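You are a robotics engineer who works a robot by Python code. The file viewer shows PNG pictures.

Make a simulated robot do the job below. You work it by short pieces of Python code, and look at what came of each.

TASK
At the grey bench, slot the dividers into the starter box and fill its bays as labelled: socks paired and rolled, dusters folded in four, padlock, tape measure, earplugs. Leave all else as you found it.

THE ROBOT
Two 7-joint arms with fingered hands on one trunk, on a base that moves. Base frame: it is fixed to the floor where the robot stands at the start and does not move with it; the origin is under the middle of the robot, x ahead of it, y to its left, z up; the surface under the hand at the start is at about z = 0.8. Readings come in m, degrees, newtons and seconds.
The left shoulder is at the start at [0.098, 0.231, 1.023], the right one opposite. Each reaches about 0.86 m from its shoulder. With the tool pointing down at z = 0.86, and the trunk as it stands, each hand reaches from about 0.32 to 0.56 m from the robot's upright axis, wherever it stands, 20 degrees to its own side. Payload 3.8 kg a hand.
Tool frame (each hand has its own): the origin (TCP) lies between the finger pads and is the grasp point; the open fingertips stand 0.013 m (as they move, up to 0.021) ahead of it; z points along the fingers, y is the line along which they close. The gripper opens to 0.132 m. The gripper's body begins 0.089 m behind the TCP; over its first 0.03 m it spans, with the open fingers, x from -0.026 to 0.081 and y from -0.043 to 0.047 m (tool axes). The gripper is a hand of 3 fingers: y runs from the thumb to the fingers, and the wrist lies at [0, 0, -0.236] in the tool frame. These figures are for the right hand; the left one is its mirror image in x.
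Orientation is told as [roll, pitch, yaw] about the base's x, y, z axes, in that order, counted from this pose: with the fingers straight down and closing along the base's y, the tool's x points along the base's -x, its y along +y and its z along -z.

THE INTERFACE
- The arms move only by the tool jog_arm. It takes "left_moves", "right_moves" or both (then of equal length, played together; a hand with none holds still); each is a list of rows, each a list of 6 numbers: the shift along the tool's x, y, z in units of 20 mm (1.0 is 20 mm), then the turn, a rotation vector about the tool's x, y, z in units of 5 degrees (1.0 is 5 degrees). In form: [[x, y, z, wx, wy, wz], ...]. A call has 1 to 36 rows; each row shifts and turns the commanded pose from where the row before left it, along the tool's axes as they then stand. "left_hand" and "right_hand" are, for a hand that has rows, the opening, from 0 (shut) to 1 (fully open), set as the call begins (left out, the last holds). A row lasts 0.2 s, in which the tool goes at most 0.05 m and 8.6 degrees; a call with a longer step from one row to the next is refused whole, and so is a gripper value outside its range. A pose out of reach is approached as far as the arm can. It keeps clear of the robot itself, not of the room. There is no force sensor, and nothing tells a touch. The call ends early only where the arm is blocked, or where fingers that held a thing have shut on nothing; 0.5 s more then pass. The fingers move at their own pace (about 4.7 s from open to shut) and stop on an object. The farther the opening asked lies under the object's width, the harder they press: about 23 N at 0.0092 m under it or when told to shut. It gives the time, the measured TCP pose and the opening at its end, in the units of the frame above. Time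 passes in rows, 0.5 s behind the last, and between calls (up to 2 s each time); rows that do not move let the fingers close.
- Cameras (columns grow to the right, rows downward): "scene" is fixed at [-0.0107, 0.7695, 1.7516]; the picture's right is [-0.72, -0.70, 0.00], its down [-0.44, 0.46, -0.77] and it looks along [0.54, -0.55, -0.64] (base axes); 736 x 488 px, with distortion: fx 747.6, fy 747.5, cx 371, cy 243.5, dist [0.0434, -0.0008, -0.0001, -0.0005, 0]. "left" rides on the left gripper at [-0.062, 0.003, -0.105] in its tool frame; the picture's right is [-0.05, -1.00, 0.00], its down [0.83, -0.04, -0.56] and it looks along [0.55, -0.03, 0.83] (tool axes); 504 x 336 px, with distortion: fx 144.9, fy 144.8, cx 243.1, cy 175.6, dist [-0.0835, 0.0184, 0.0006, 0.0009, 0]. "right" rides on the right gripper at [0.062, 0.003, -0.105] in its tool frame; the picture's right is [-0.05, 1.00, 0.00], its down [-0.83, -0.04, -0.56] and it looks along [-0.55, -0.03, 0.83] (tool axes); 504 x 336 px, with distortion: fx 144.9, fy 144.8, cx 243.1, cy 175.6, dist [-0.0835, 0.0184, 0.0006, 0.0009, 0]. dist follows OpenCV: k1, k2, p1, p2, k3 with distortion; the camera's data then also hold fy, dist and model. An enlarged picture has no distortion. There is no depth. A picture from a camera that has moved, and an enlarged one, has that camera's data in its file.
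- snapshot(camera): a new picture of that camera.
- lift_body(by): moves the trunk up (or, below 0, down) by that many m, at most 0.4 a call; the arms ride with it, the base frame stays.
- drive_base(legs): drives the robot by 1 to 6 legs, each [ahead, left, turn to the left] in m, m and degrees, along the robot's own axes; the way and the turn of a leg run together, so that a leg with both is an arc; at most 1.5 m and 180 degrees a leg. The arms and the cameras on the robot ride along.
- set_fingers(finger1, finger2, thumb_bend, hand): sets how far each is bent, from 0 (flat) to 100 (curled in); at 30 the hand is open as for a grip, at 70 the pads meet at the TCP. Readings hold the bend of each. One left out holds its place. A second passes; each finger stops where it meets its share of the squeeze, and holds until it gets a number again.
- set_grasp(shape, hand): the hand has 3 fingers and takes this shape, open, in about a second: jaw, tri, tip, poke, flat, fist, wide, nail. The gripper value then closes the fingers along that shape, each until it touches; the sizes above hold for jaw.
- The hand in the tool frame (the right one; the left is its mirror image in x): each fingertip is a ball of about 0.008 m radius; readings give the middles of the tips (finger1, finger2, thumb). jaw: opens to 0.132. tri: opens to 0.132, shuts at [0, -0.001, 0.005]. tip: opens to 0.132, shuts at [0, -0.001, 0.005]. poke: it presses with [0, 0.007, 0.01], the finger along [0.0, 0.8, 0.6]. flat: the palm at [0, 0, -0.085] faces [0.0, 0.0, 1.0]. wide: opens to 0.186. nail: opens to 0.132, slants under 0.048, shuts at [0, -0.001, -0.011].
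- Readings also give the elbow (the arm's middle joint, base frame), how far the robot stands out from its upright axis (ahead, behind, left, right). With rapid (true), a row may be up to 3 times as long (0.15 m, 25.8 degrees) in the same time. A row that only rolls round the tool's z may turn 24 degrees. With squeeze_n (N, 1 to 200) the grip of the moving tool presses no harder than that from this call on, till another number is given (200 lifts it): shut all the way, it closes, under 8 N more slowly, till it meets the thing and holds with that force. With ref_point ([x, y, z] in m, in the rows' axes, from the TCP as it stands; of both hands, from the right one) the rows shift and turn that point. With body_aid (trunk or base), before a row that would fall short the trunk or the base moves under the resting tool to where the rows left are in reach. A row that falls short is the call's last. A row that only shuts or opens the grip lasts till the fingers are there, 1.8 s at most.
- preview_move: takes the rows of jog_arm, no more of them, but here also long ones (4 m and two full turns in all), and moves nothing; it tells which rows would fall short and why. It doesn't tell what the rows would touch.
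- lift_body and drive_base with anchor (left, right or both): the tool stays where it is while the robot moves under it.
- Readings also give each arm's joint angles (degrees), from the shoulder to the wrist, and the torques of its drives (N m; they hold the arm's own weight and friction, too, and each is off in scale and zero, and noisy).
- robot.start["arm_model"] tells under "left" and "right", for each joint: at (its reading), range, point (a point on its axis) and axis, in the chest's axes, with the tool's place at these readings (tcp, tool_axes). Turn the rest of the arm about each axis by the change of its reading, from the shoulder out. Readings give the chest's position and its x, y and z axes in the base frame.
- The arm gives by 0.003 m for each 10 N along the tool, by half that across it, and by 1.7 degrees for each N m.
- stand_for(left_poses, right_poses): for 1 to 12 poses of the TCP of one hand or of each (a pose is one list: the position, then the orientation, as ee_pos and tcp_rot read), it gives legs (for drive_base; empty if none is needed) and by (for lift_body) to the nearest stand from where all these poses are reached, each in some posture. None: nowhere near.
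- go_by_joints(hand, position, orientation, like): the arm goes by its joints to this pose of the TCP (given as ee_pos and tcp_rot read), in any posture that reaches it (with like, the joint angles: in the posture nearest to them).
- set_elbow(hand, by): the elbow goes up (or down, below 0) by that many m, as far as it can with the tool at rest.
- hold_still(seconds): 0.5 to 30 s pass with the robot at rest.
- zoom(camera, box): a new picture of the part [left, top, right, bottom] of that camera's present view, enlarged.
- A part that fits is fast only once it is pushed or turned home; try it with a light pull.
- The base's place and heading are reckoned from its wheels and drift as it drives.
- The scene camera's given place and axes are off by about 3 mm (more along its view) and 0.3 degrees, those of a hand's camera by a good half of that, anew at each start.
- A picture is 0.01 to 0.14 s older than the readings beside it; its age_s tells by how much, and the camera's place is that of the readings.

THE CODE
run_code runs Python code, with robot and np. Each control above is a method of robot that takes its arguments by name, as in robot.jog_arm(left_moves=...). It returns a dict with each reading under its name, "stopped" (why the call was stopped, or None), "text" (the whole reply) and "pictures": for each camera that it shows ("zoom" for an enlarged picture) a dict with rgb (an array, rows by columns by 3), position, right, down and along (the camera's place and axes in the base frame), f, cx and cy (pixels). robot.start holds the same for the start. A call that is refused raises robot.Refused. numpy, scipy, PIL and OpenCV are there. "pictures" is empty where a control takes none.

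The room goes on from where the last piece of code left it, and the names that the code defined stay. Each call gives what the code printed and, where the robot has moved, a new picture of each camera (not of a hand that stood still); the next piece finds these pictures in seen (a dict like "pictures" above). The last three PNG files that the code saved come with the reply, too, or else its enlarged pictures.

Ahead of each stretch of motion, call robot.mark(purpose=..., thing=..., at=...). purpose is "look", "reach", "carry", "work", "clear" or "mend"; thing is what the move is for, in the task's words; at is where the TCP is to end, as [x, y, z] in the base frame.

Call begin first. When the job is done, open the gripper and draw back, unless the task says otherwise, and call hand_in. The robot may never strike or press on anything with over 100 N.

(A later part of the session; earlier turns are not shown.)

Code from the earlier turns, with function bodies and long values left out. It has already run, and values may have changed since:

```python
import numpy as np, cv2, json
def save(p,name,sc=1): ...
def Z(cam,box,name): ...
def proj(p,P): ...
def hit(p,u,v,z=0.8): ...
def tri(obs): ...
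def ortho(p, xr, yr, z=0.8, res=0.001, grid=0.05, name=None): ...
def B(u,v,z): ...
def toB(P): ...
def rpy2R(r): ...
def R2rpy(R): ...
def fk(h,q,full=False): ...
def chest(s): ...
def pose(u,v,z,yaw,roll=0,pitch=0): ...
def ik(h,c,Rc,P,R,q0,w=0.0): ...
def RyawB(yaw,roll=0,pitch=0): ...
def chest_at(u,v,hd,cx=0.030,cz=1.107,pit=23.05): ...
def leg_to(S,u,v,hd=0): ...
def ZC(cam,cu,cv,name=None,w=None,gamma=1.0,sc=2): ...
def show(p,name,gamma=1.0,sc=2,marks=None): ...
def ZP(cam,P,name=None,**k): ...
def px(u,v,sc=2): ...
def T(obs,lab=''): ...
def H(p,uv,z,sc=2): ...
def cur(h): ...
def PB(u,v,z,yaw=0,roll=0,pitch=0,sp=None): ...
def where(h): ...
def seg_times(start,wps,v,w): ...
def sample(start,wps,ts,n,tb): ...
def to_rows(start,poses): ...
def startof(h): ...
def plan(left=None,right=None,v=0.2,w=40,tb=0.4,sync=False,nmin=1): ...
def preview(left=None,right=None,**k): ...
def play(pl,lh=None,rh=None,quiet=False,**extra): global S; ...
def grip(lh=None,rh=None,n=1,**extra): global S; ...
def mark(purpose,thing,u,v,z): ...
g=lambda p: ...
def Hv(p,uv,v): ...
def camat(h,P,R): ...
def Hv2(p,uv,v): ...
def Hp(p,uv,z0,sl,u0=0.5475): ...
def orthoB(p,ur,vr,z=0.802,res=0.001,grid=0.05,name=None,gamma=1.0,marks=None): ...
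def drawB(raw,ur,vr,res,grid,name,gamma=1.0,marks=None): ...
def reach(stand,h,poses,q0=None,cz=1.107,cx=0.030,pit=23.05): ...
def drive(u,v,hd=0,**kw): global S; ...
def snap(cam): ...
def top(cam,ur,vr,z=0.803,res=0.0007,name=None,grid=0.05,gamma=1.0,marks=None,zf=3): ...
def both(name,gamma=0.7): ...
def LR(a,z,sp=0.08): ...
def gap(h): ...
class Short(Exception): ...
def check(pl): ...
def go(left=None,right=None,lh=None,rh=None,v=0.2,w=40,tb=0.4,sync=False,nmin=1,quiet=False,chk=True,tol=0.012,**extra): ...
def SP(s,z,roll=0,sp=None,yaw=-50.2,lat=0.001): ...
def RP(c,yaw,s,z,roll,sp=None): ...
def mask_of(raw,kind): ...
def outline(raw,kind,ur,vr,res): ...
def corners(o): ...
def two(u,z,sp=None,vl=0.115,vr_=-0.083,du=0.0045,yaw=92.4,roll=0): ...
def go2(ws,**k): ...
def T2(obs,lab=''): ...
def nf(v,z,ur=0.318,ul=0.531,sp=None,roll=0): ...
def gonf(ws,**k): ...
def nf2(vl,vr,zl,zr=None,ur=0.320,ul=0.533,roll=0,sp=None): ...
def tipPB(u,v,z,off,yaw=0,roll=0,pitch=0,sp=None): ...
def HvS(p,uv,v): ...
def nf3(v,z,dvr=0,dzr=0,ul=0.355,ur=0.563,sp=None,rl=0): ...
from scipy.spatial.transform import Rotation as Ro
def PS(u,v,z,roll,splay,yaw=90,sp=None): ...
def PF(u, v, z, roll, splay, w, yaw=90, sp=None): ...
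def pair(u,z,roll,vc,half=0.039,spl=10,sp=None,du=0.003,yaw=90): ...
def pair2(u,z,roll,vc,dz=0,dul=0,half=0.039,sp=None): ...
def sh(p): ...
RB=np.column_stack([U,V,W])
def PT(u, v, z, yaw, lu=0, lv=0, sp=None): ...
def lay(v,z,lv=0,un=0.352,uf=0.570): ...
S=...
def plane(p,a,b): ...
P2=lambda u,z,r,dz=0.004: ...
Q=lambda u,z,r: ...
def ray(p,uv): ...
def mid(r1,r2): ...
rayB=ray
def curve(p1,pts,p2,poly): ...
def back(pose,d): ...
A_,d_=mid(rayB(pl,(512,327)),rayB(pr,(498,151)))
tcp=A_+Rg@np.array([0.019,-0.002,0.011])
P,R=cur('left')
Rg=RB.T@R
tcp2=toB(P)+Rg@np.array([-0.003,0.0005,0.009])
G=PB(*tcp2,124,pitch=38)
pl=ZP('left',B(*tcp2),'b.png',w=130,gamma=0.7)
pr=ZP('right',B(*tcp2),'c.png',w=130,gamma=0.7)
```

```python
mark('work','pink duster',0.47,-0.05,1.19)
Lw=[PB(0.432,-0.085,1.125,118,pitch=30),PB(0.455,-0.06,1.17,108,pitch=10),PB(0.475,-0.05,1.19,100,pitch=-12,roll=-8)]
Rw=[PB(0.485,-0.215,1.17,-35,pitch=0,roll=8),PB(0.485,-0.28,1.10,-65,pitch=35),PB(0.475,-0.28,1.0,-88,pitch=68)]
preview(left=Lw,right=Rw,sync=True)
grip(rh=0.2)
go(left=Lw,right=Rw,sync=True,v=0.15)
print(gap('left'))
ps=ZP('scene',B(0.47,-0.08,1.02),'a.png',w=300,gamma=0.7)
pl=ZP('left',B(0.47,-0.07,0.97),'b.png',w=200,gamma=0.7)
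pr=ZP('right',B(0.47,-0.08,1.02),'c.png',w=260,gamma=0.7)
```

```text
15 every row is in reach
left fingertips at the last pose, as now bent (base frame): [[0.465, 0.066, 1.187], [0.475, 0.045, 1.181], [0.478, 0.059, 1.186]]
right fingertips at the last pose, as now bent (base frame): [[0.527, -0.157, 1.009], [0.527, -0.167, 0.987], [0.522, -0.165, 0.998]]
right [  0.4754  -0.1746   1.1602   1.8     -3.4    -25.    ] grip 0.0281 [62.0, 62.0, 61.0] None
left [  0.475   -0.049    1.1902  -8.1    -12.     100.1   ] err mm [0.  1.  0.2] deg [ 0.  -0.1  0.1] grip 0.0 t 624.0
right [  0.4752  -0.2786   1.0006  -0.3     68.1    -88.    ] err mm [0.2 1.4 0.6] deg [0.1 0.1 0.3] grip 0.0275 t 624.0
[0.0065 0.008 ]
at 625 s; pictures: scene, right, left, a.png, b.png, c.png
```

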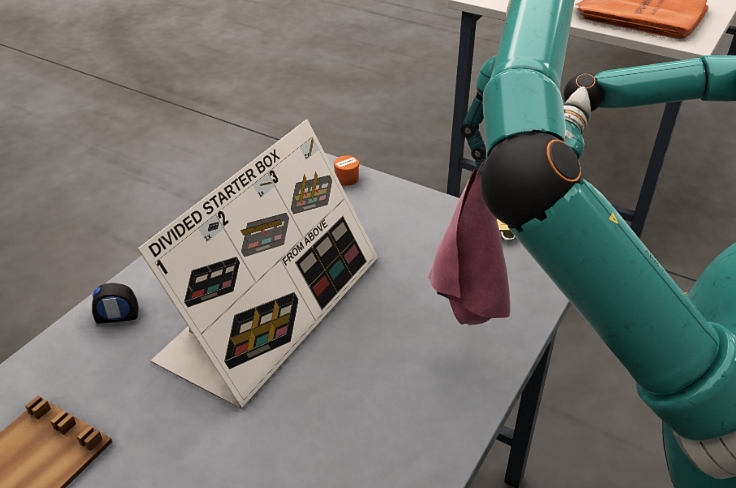

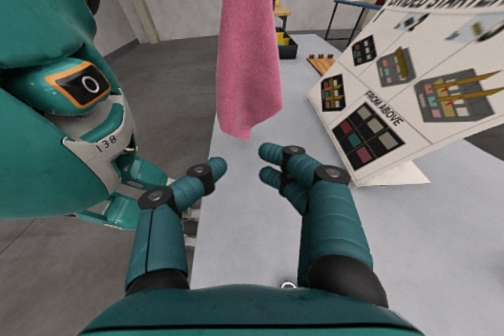

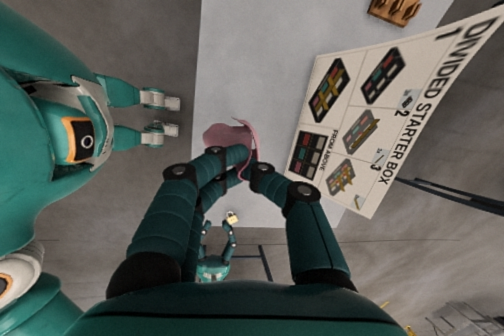

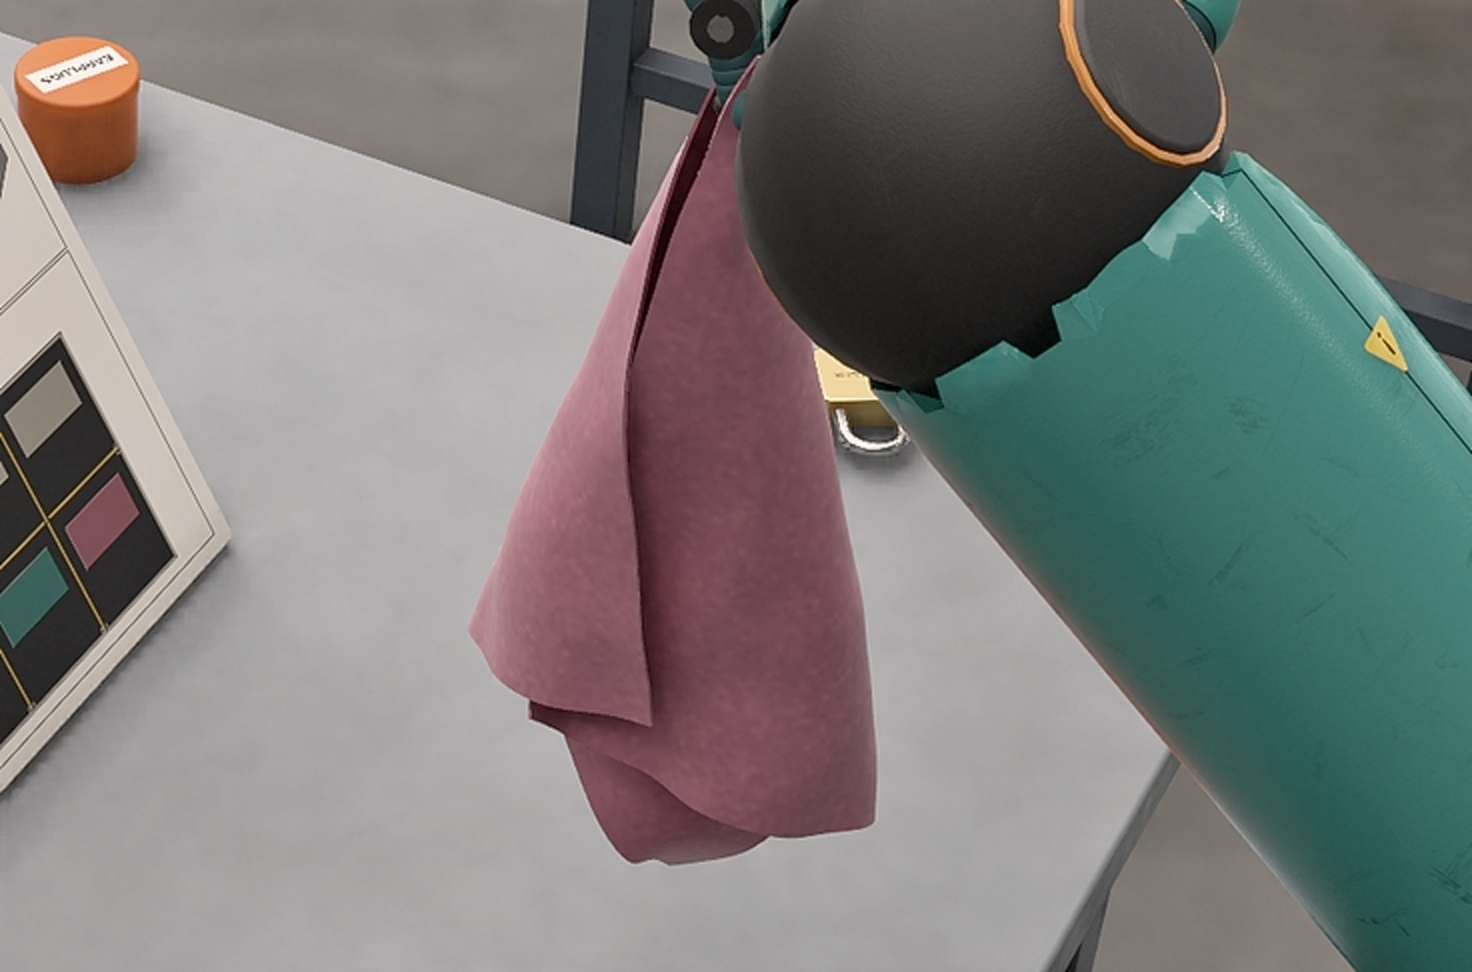

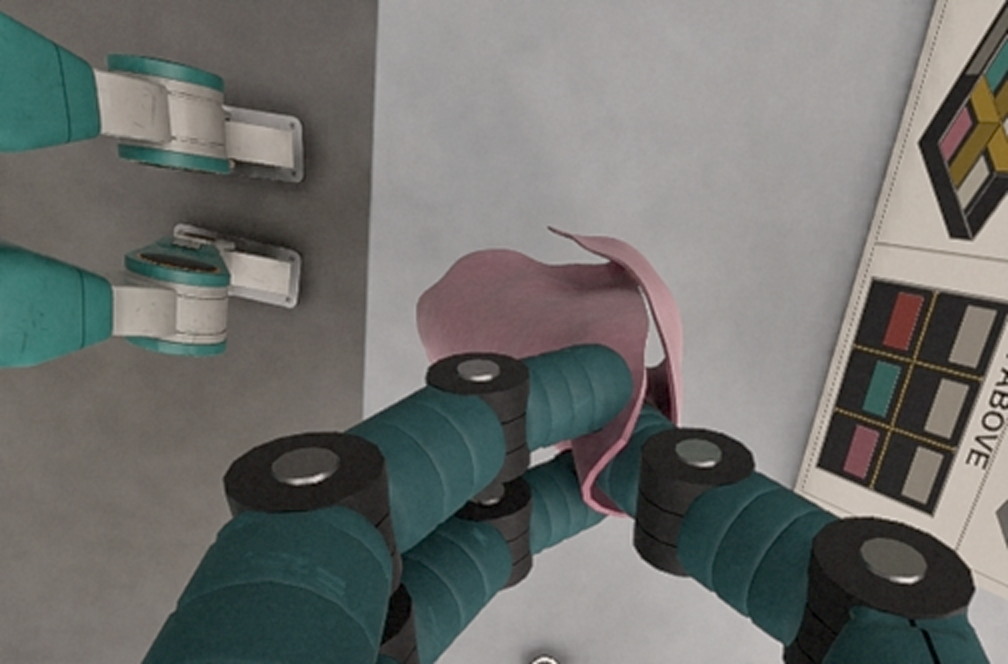

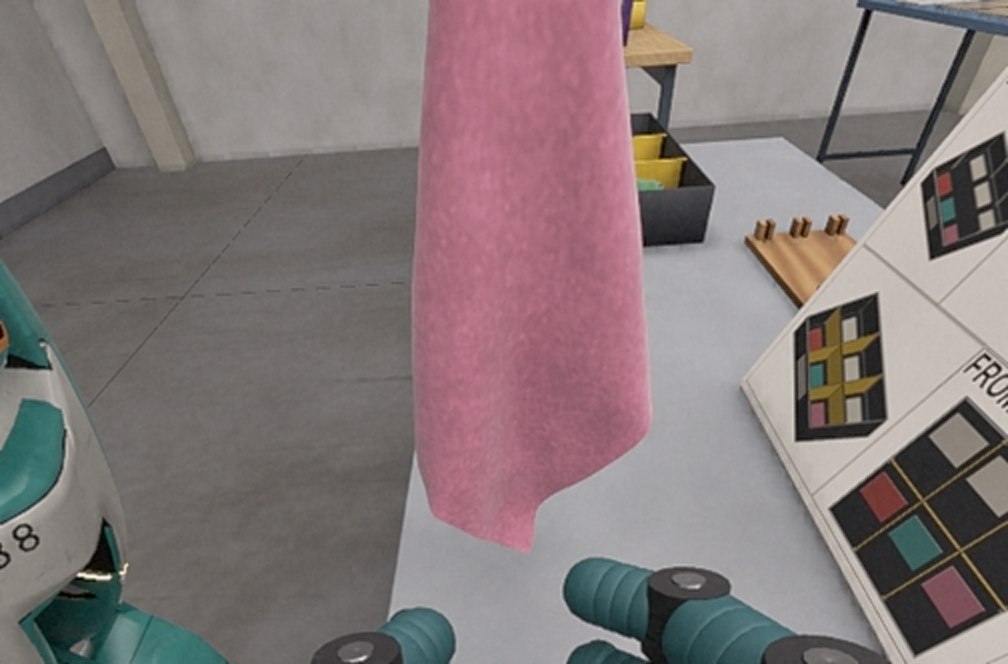

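```python
pss=sh(ps)
pl2=ZP('left',B(0.49,-0.02,0.96),'a.png',w=84,gamma=0.7)
Bc,d=mid(rayB(pss,(652,724)),rayB(pl,(550,228))); print(Bc,d)
print(toB(np.array(pl['position'])))
curve(pss,[(600,714),(530,699),(490,670),(470,632)],pl,[(550,228),(580,236),(620,240),(650,265),(675,310),(682,360),(680,420)])
print(S['left_joint angles'],S['right_joint angles'])
```

```text
[ 0.474  -0.0126  0.9655] 0.0016959771969424033
[ 0.4505 -0.014   1.3041]
(600, 714) [ 0.4908 -0.0129  0.961 ] 0.1 [582. 236.]
(530, 699) [ 0.515  -0.013   0.9555] 0.3 [628. 246.]
(490, 670) [ 0.5358 -0.0261  0.9476] 0.1 [658. 280.]
(470, 632) [ 0.5558 -0.0509  0.9356] 0.0 [678. 331.]
[151.8, 41.3, -84.0, 78.1, 118.9, -112.4, -101.4] [68.7, 94.1, -50.5, 106.1, 163.9, -59.4, 2.4]
at 626 s; pictures: a.png
```

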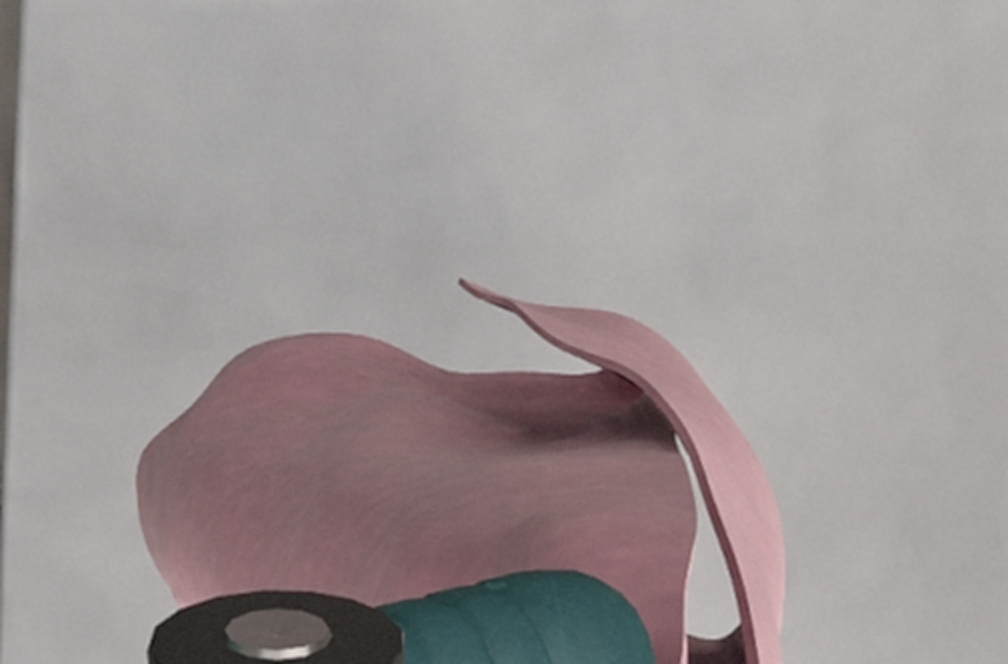

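```python
mark('reach','pink duster',0.465,-0.08,0.96)
Lw=[PT(0.485,-0.05,1.185,155,lu=3,lv=-6),PT(0.495,-0.05,1.175,212,lu=-2,lv=-3)]
Rw=[PB(0.46,-0.24,0.985,-95,pitch=70),PB(0.44,-0.195,0.975,-102,pitch=72)]
preview(left=Lw,right=Rw,sync=True)
go(left=Lw,right=Rw,sync=True,v=0.12,w=35)
ps=ZP('scene',B(0.48,-0.07,0.98),'a.png',w=220,gamma=0.7)
pl=ZP('left',B(0.48,-0.07,0.95),'b.png',w=120,gamma=0.7)
pr=ZP('right',B(0.47,-0.08,0.97),'c.png',w=170,gamma=0.7)
```

```text
17 every row is in reach
left fingertips at the last pose, as now bent (base frame): [[0.487, 0.049, 1.17], [0.505, 0.066, 1.169], [0.491, 0.063, 1.171]]
right fingertips at the last pose, as now bent (base frame): [[0.493, -0.084, 0.985], [0.494, -0.091, 0.962], [0.449, -0.089, 0.974]]
left [   0.4956   -0.0495    1.1745   -3.5      -0.2    -148.2   ] err mm [ 0.6  0.5 -0.5] deg [-0.1  0.  -0.2] grip 0.0 t 629.9
right [   0.4401   -0.1935    0.9759   -0.4      71.7    -102.1   ] err mm [0.1 1.5 0.9] deg [-0.3  0.2  0.3] grip 0.0275 t 629.9
at 631 s; pictures: scene, right, left, a.png, b.png, c.png
```

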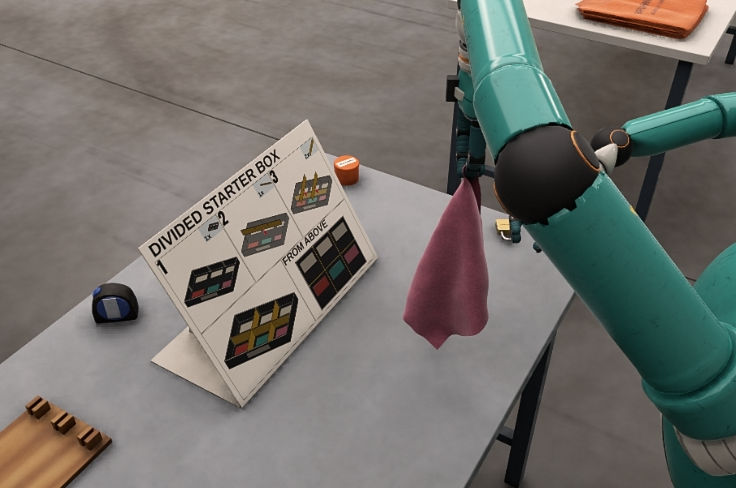

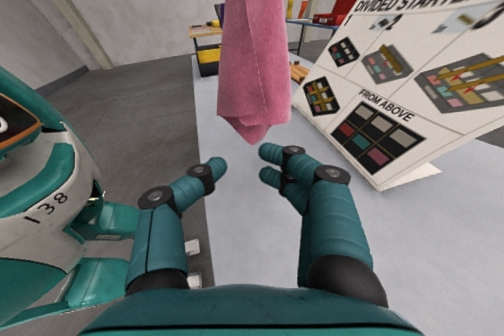

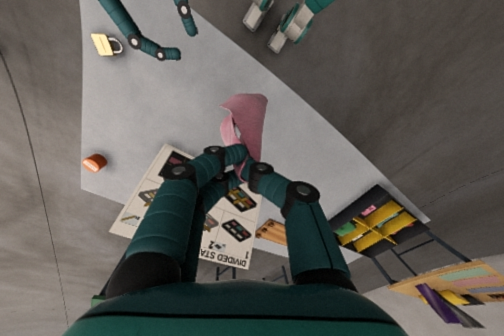

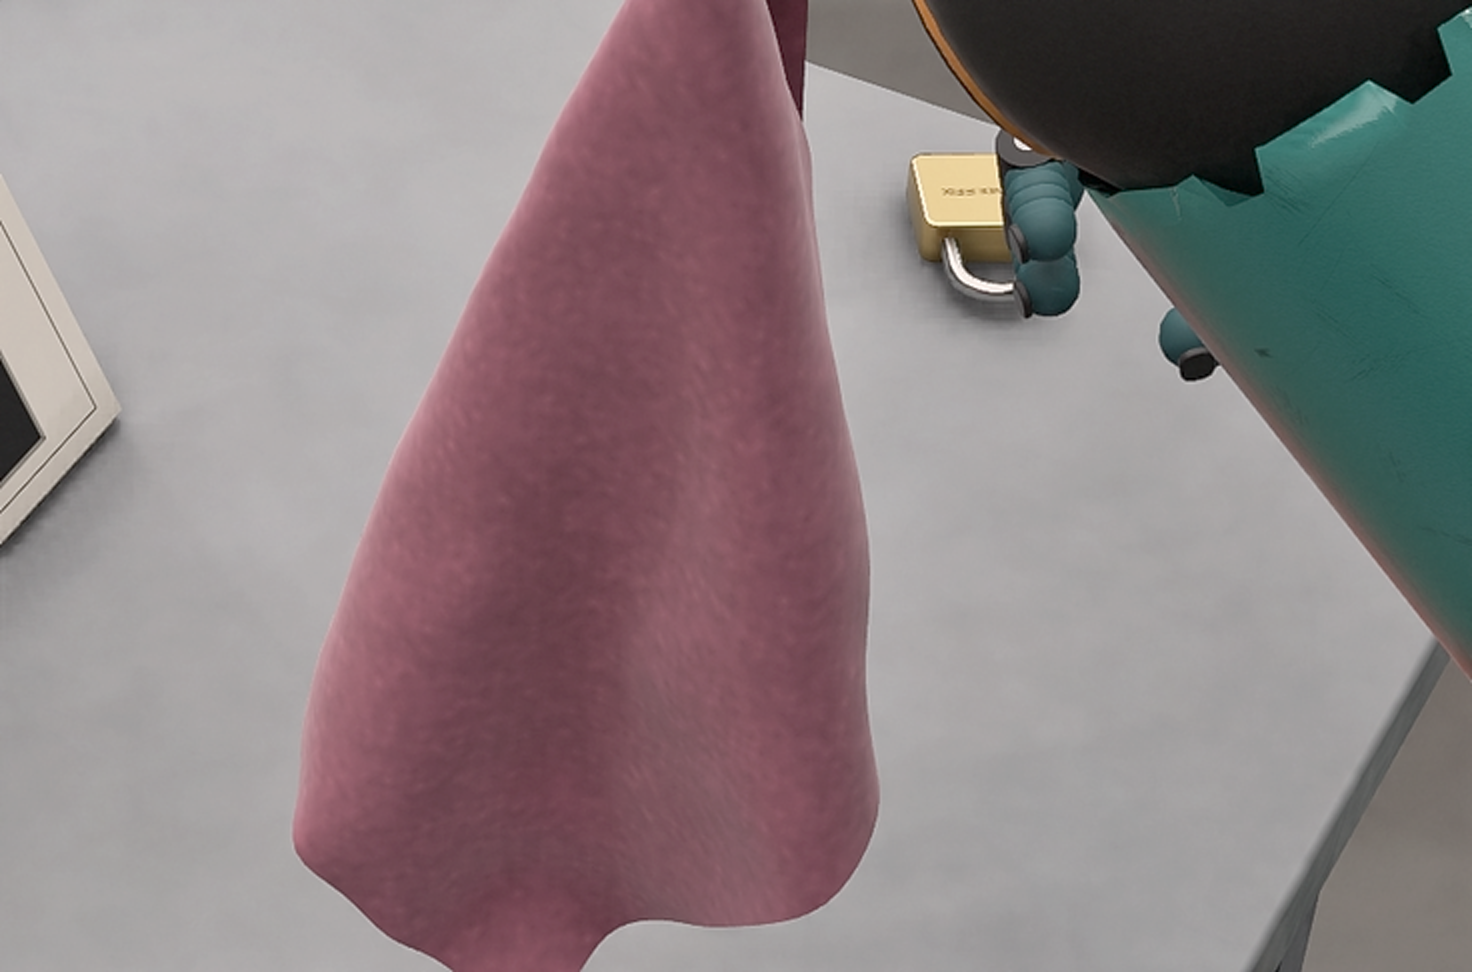

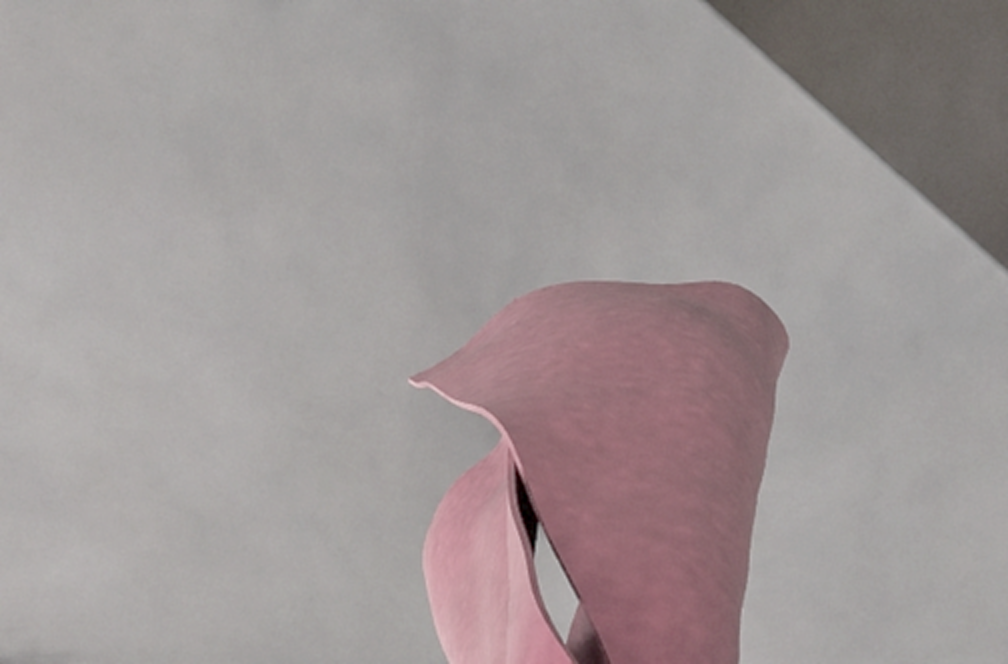

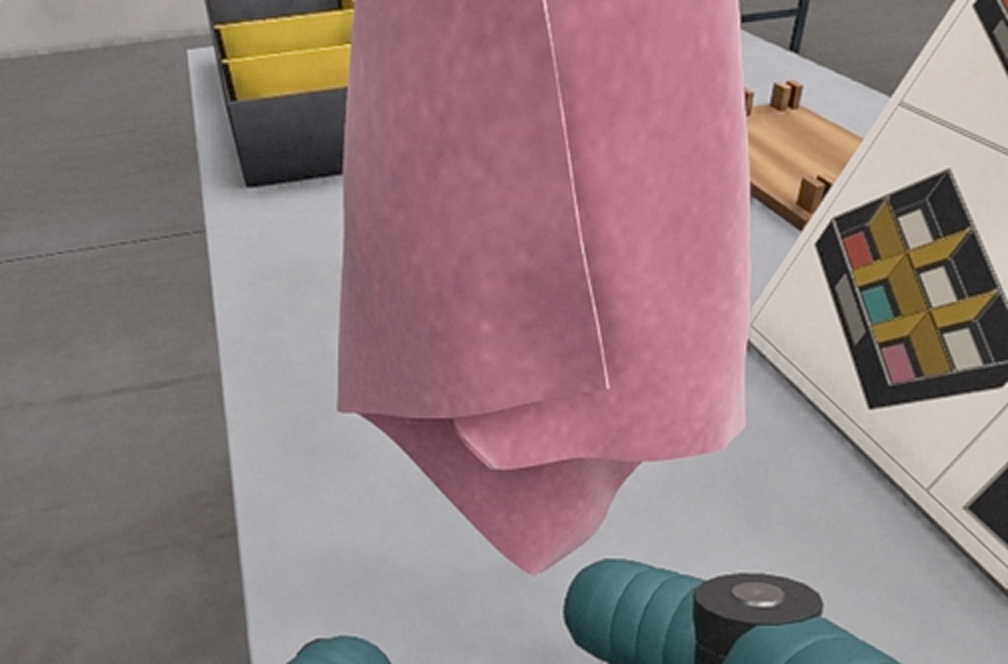

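```python
Bc,d=mid(rayB(pl,(410,380)),rayB(pr,(608,388))); print(Bc,d)
print('side'); curve(pr,[(570,393),(530,402),(480,414),(420,417),(345,410)],pl,[(410,380),(460,345),(520,295),(590,280),(700,282),(750,290),(790,345)])
print('edge'); curve(pr,[(595,310),(578,200),(562,100),(547,5)],pl,[(410,380),(440,392),(485,410),(515,455),(545,530),(600,660)])
print('inner'); curve(pr,[(495,468),(560,462),(640,461),(725,450)],pl,[(505,440),(460,480),(430,525),(422,570),(435,660)])
```

```text
[ 0.4971 -0.0893  0.9632] 0.00479365400120987
side
(570, 393) [ 0.4861 -0.0836  0.9603] 0.1 [458. 346.]
(530, 402) [ 0.4764 -0.0798  0.9576] 0.2 [490. 320.]
(480, 414) [ 0.4638 -0.0724  0.9523] 0.0 [540. 291.]
(420, 417) [ 0.4491 -0.0543  0.9442] 0.3 [627. 281.]
(345, 410) [ 0.4297 -0.0235  0.9335] 4.0 [750. 290.]
edge
(595, 310) [ 0.494  -0.0772  0.9775] 0.0 [461. 400.]
(578, 200) [ 0.4918 -0.0663  0.9985] 0.0 [501. 434.]
(562, 100) [ 0.4858 -0.0734  1.0197] 1.1 [485. 410.]
(547, 5) [ 0.4828 -0.0742  1.035 ] 2.6 [485. 410.]
inner
(495, 468) [ 0.4872 -0.057   0.9258] 33.0 [505. 440.]
(560, 462) [ 0.4983 -0.0571  0.9226] 12.0 [505. 440.]
(640, 461) [ 0.5176 -0.0622  0.9213] 0.0 [471. 470.]
(725, 450) [ 0.5474 -0.0615  0.9193] 0.1 [425. 551.]
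at 631 s; pictures: none, as the robot has not moved
```

```python
def PA(p,zd,xd,sp=None):
    zd=np.array(zd,float); zd/=np.linalg.norm(zd); xd=np.array(xd,float); xd-=zd*(xd@zd); xd/=np.linalg.norm(xd)
    return (B(*p),RB@np.column_stack([xd,np.cross(zd,xd),zd]),sp)
def hd(h,dn): return np.array([np.cos(np.radians(h))*np.cos(np.radians(dn)),np.sin(np.radians(h))*np.cos(np.radians(dn)),-np.sin(np.radians(dn))])
Lw=[PT(0.495,-0.05,1.175,182,lu=0,lv=-3.5)]
Rw=[PA((0.478,-0.128,0.985),hd(100,16),(0.25,0,1))]
go(left=Lw,right=Rw,sync=True,v=0.08,w=25,rh=0.19)
ps=ZP('scene',B(0.48,-0.07,0.98),'a.png',w=160,gamma=0.7)
pl=ZP('left',B(0.48,-0.08,0.96),'b.png',w=84,gamma=0.7)
pr=ZP('right',B(0.475,-0.085,0.97),'c.png',w=150,gamma=0.7)
```

```text
left [   0.4956   -0.0498    1.1749   -3.5       0.1    -178.1   ] err mm [ 0.6  0.2 -0.1] deg [ 0.   0.  -0.1] grip 0.0 t 632.5
right [   0.4778   -0.1272    0.985   -41.       68.5    -122.8   ] err mm [-0.2  0.8  0. ] deg [-0.  -0.1  0.3] grip 0.0251 t 632.5
at 633 s; pictures: scene, right, left, a.png, b.png, c.png
```

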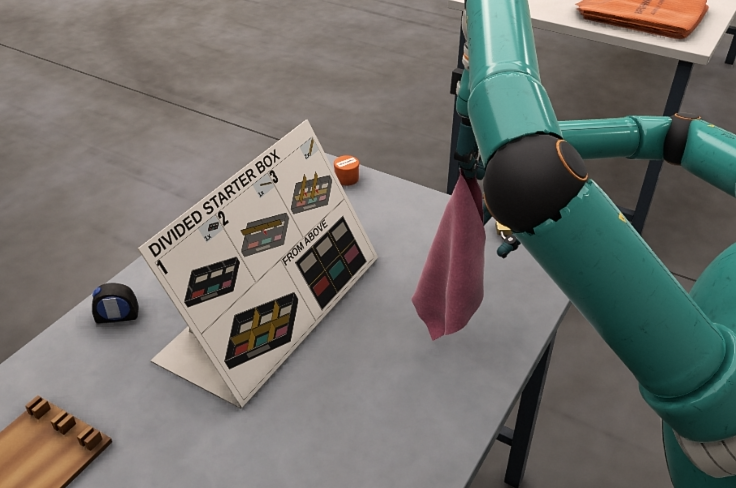

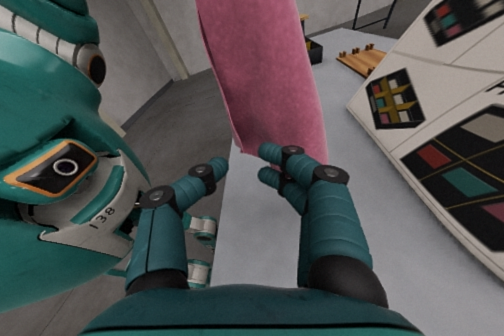

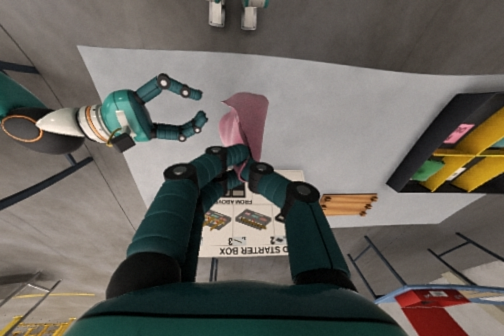

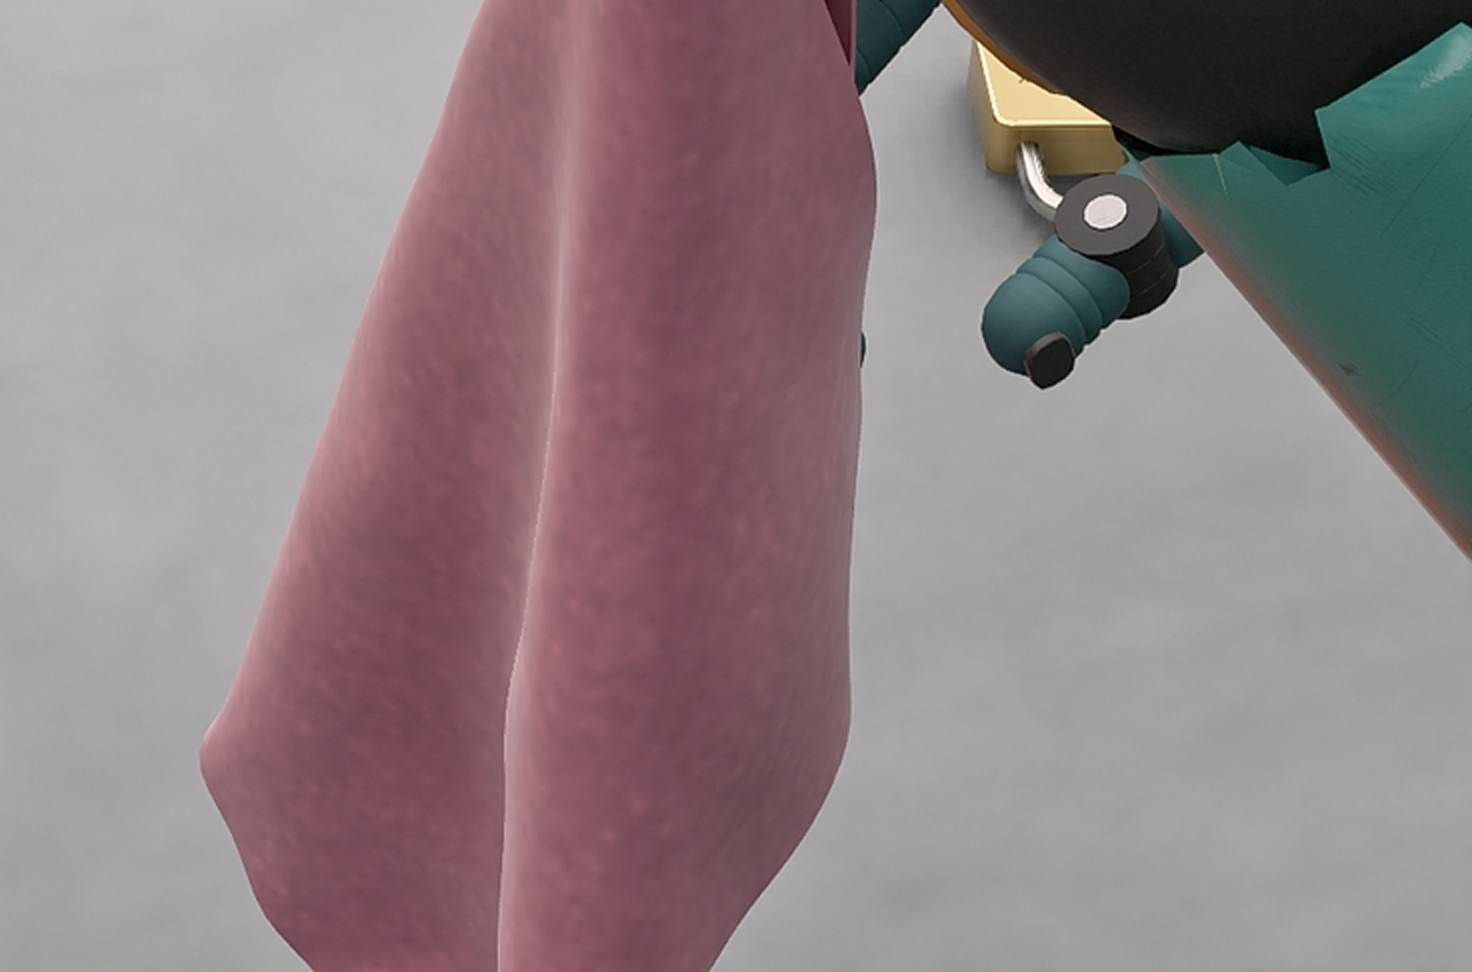

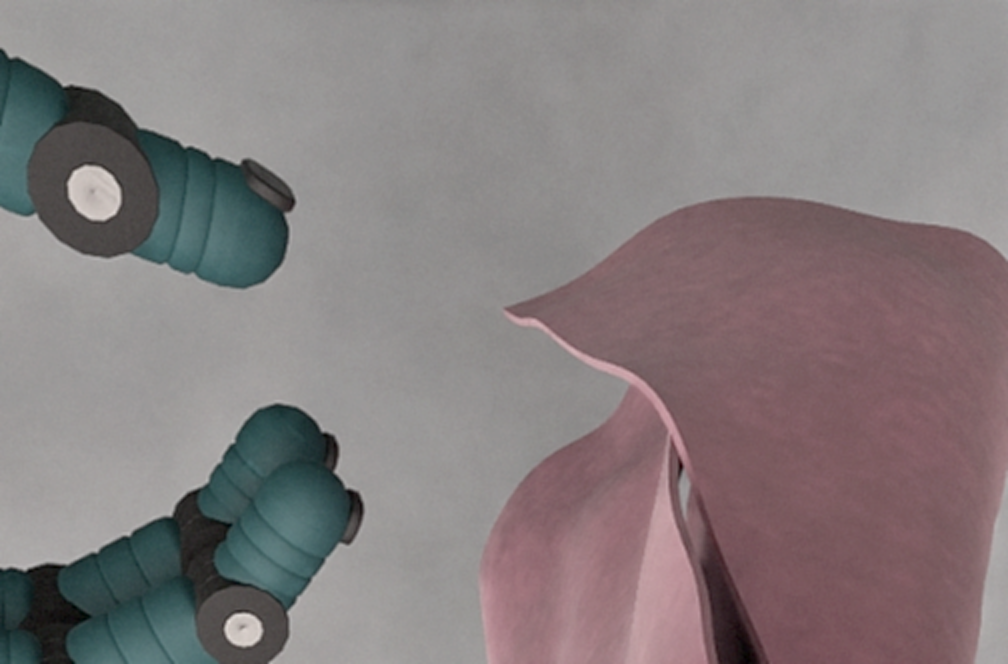

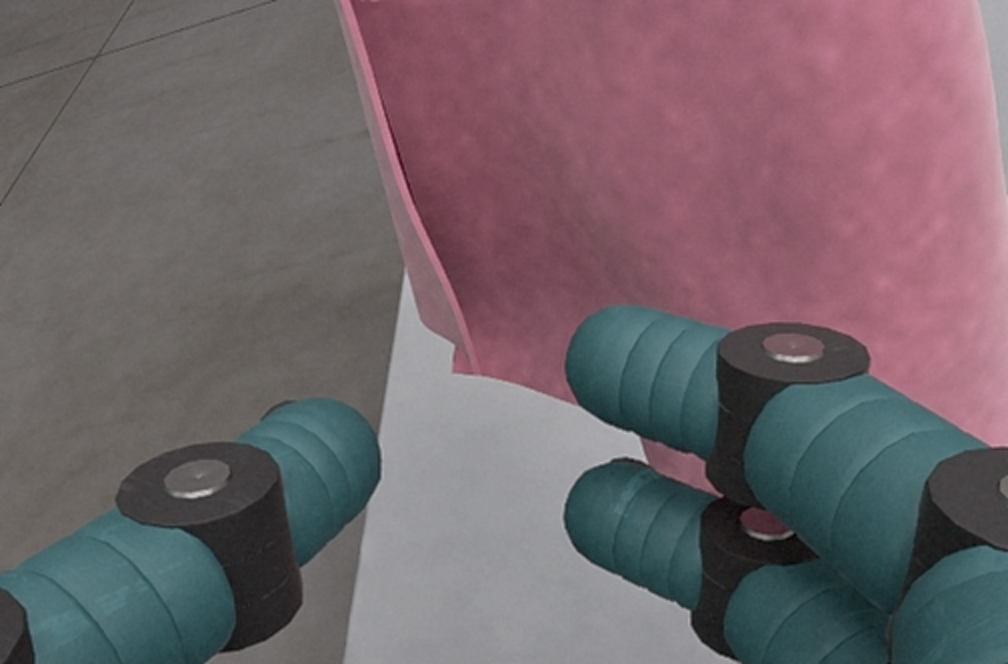

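```python
P,R=cur('right'); Rg=RB.T@R; p0=toB(P)
pred=np.array([(np.array(proj(pl,P+R@np.array(f)))+.5)*2-.5 for f in S['right_fingertips']]); print(pred.round())
obs=np.array([(297,508),(278,445),(243,243)]); off=(pred-obs).mean(0); print(off)
def tl(uv): return (uv[0]+off[0],uv[1]+off[1])
Bc,d=mid(rayB(pl,tl((505,310))),rayB(pr,(473,372))); print(Bc,d,Rg.T@(Bc-p0))
poly=np.array([tl(x) for x in [(505,310),(530,320),(580,358),(630,378),(670,420),(690,470)]])
Q_=np.vstack([np.linspace(poly[i],poly[i+1],25) for i in range(len(poly)-1)])
for uv in [(458,310),(420,225),(385,120),(350,10)]:
    m=[mid(rayB(pr,uv),rayB(pl,q)) for q in Q_]; i=int(np.argmin([x[1] for x in m])); print(uv,np.round(Rg.T@(m[i][0]-p0),4),round(m[i][1],4))
for uv in [(560,290),(620,245),(700,203)]:
    print('side',[np.round(Rg.T@(H(pl,tl(uv),z_)-p0),4) for z_ in (0.957,)])
```

```text
[[291. 490.]
 [267. 435.]
 [210. 201.]]
[-16.6813 -23.4958]
[ 0.4677 -0.0848  0.9647] 0.0014238537942826092 [-0.0078 -0.0005  0.0474]
(458, 310) [ 0.0038 -0.0032  0.0467] 0.0
(420, 225) [ 0.0192 -0.0083  0.0445] 0.0
(385, 120) [ 0.0352 -0.0123  0.0437] 0.0001
(350, 10) [ 0.05   -0.0156  0.0429] 0.0
side [array([-0.0126, -0.0001,  0.0589])]
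side [array([-0.011 , -0.0066,  0.0701])]
side [array([-0.0082, -0.0125,  0.0844])]
at 633 s; pictures: none, as the robot has not moved
```

```python
tcp=p0+Rg@np.array([0.008,-0.006,0.057]); Rn=R@Ro.from_euler('z',-10,degrees=True).as_matrix()
G=(B(*tcp),Rn,None); print(tcp)
mark('reach','pink duster',*tcp)
go(right=[(B(*(p0+Rg@np.array([0.006,-0.003,0.03]))),Rn,None),(G[0],Rn,0.04)],v=0.06,tb=0.2,rh=0.15)
pl=ZP('left',B(*tcp),'b.png',w=70,gamma=0.7)
pr=ZP('right',B(*tcp),'c.png',w=130,gamma=0.7)
```

```text
[ 0.4639 -0.0714  0.9781]
right [  0.464   -0.0708   0.978  -16.1     73.2    -96.6   ] err mm [ 0.1  0.6 -0.1] deg [-0.1  0.3 -0.2] grip 0.0186 t 635.2
at 635 s; pictures: scene, right, b.png, c.png
```

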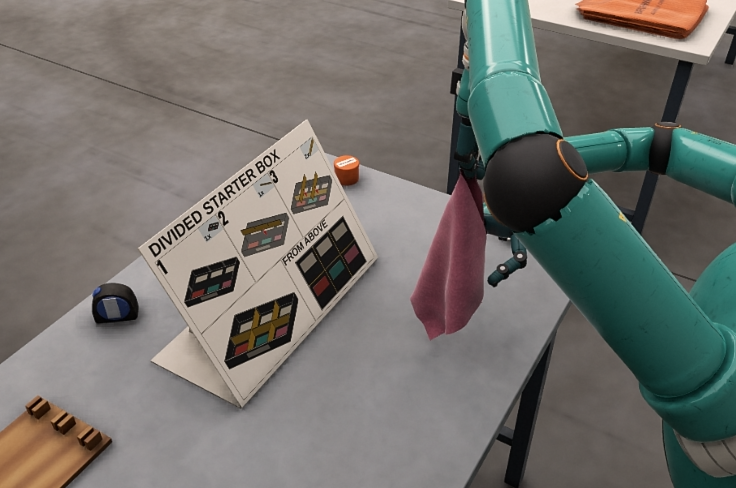

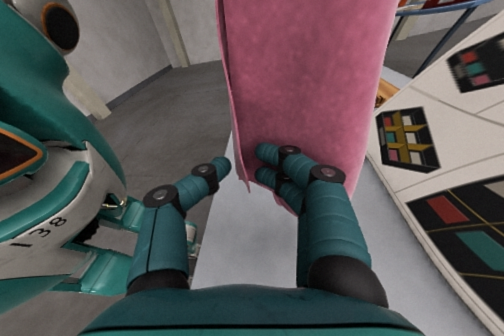

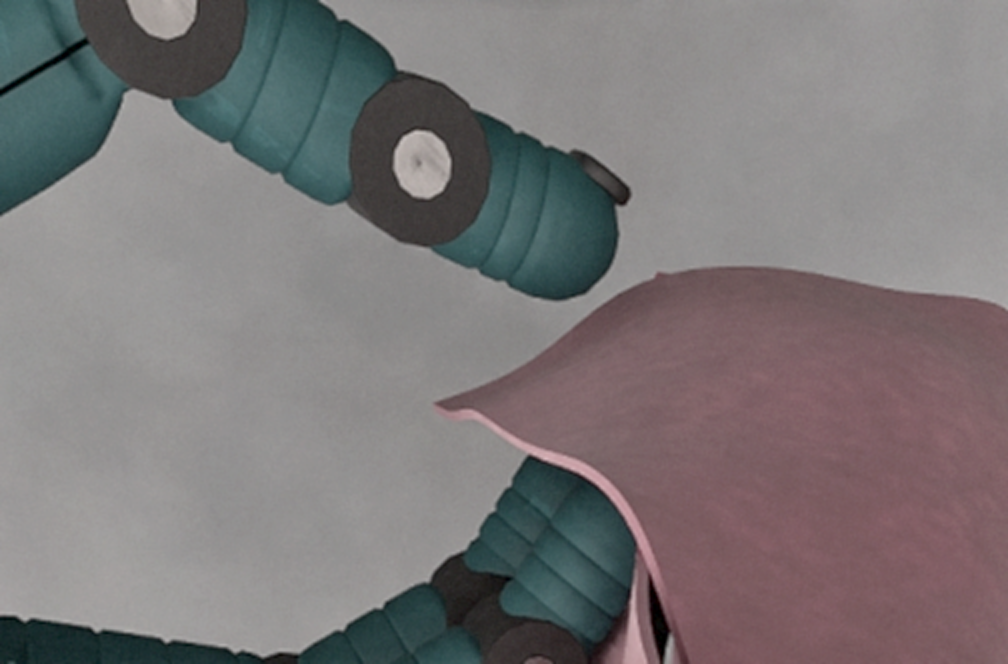

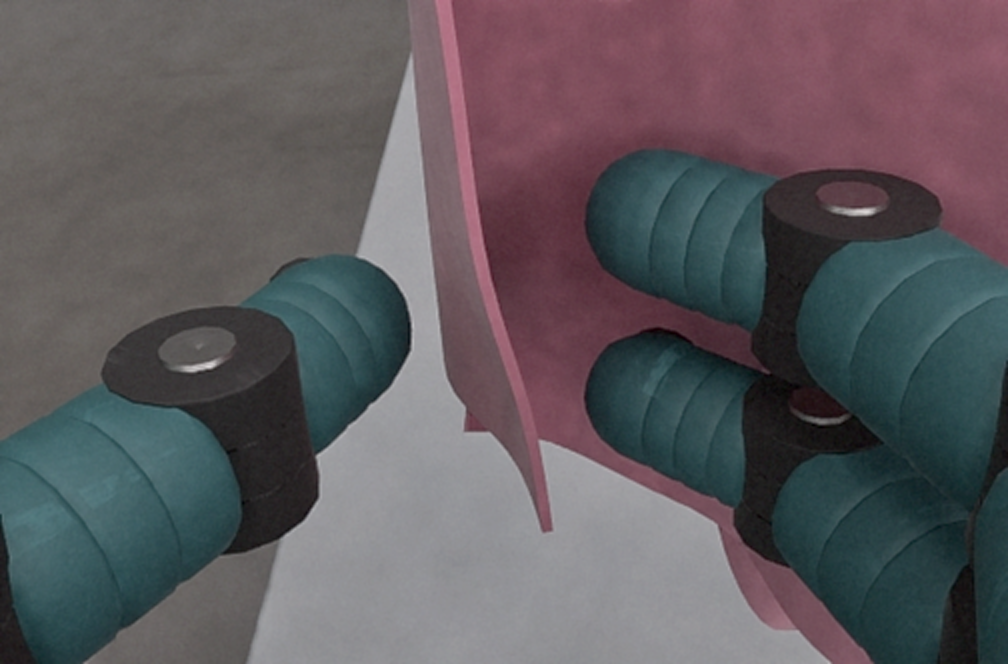

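```python
def layP(v,z,lv=0,un=0.358,uf=0.574,dv=0,dz=0): return PT(un,v,z+dz,180,lu=4,lv=lv),PT(uf,v+dv,z,0,lu=7,lv=lv)
ws=[(PT(0.44,-0.005,1.15,180,lu=2,lv=2),PB(0.525,-0.095,1.03,-48,pitch=38)),layP(-0.01,1.085)]
more=[layP(-0.18,0.875),layP(-0.28,0.866,lv=5),layP(-0.06,0.825,lv=30)]
preview(left=[w[0] for w in ws],right=[w[1] for w in ws],sync=True)
preview(left=[w[0] for w in ws+more],right=[w[1] for w in ws+more],sync=True,v=0.25,w=60)
grip(rh=0)
print(gap('right'),gap('left'))
pr=ZP('right',B(*tcp),'c.png',w=130,gamma=0.7)
```

```text
17 every row is in reach
left fingertips at the last pose, as now bent (base frame): [[0.341, 0.063, 1.08], [0.364, 0.069, 1.081], [0.351, 0.071, 1.081]]
right fingertips at the last pose, as now bent (base frame): [[0.547, 0.132, 1.078], [0.57, 0.137, 1.081], [0.567, 0.099, 1.081]]
24 every row is in reach
left fingertips at the last pose, as now bent (base frame): [[0.352, 0.012, 0.822], [0.375, 0.019, 0.824], [0.362, 0.021, 0.821]]
right fingertips at the last pose, as now bent (base frame): [[0.56, 0.078, 0.81], [0.583, 0.084, 0.813], [0.576, 0.05, 0.831]]
right [  0.4641  -0.0712   0.9781 -16.      73.2    -96.5   ] grip 0.0 [71.0, 72.0, 70.0] None
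[0.0075 0.0058] [0.0062 0.0044]
at 637 s; pictures: scene, right, c.png
```

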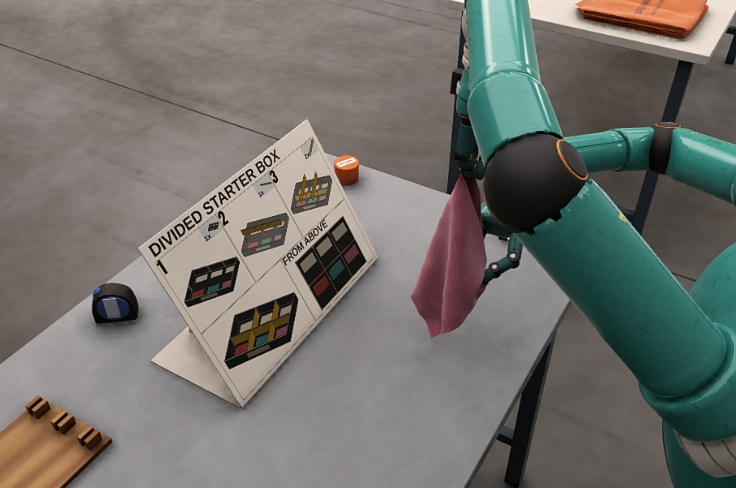

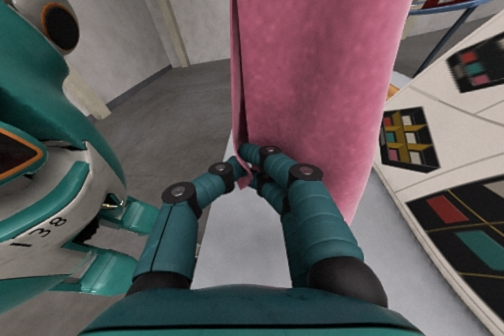

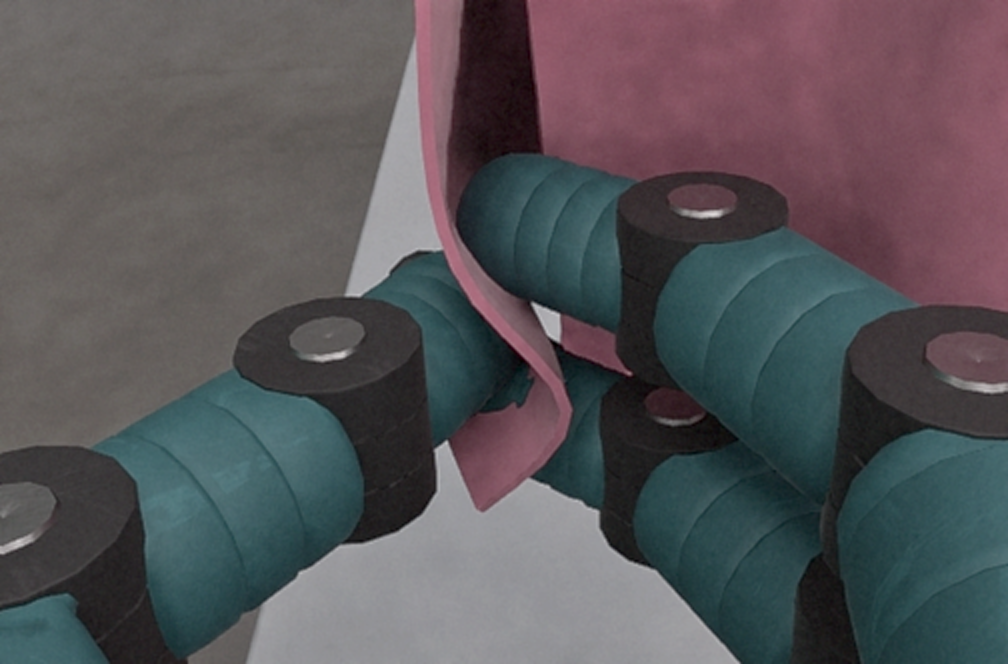

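```python
mark('work','pink duster',0.46,-0.01,1.085)
gonf([(PT(0.435,-0.005,1.16,180,lu=2,lv=2),PB(0.525,-0.095,1.045,-48,pitch=38)),layP(-0.01,1.088,un=0.360,uf=0.572)],v=0.13,w=40)
print(gap('left'),gap('right'))
ps=ZP('scene',B(0.46,-0.01,0.96),'a.png',w=330,gamma=0.7)
both('b.png')
```

```text
left [  0.3606  -0.0095   1.0879   0.1      3.9    180.    ] err mm [ 0.6  0.5 -0.1] deg [-0.1  0.1 -0. ] grip 0.0 t 641.2
right [ 0.571  -0.0088  1.0882 -0.4    -7.1     0.3   ] err mm [-1.   1.2  0.2] deg [-0.4 -0.1  0.3] grip 0.0 t 641.2
[0.0062 0.0044] [0.0066 0.0043]
at 642 s; pictures: scene, right, left, a.png, b.png
```

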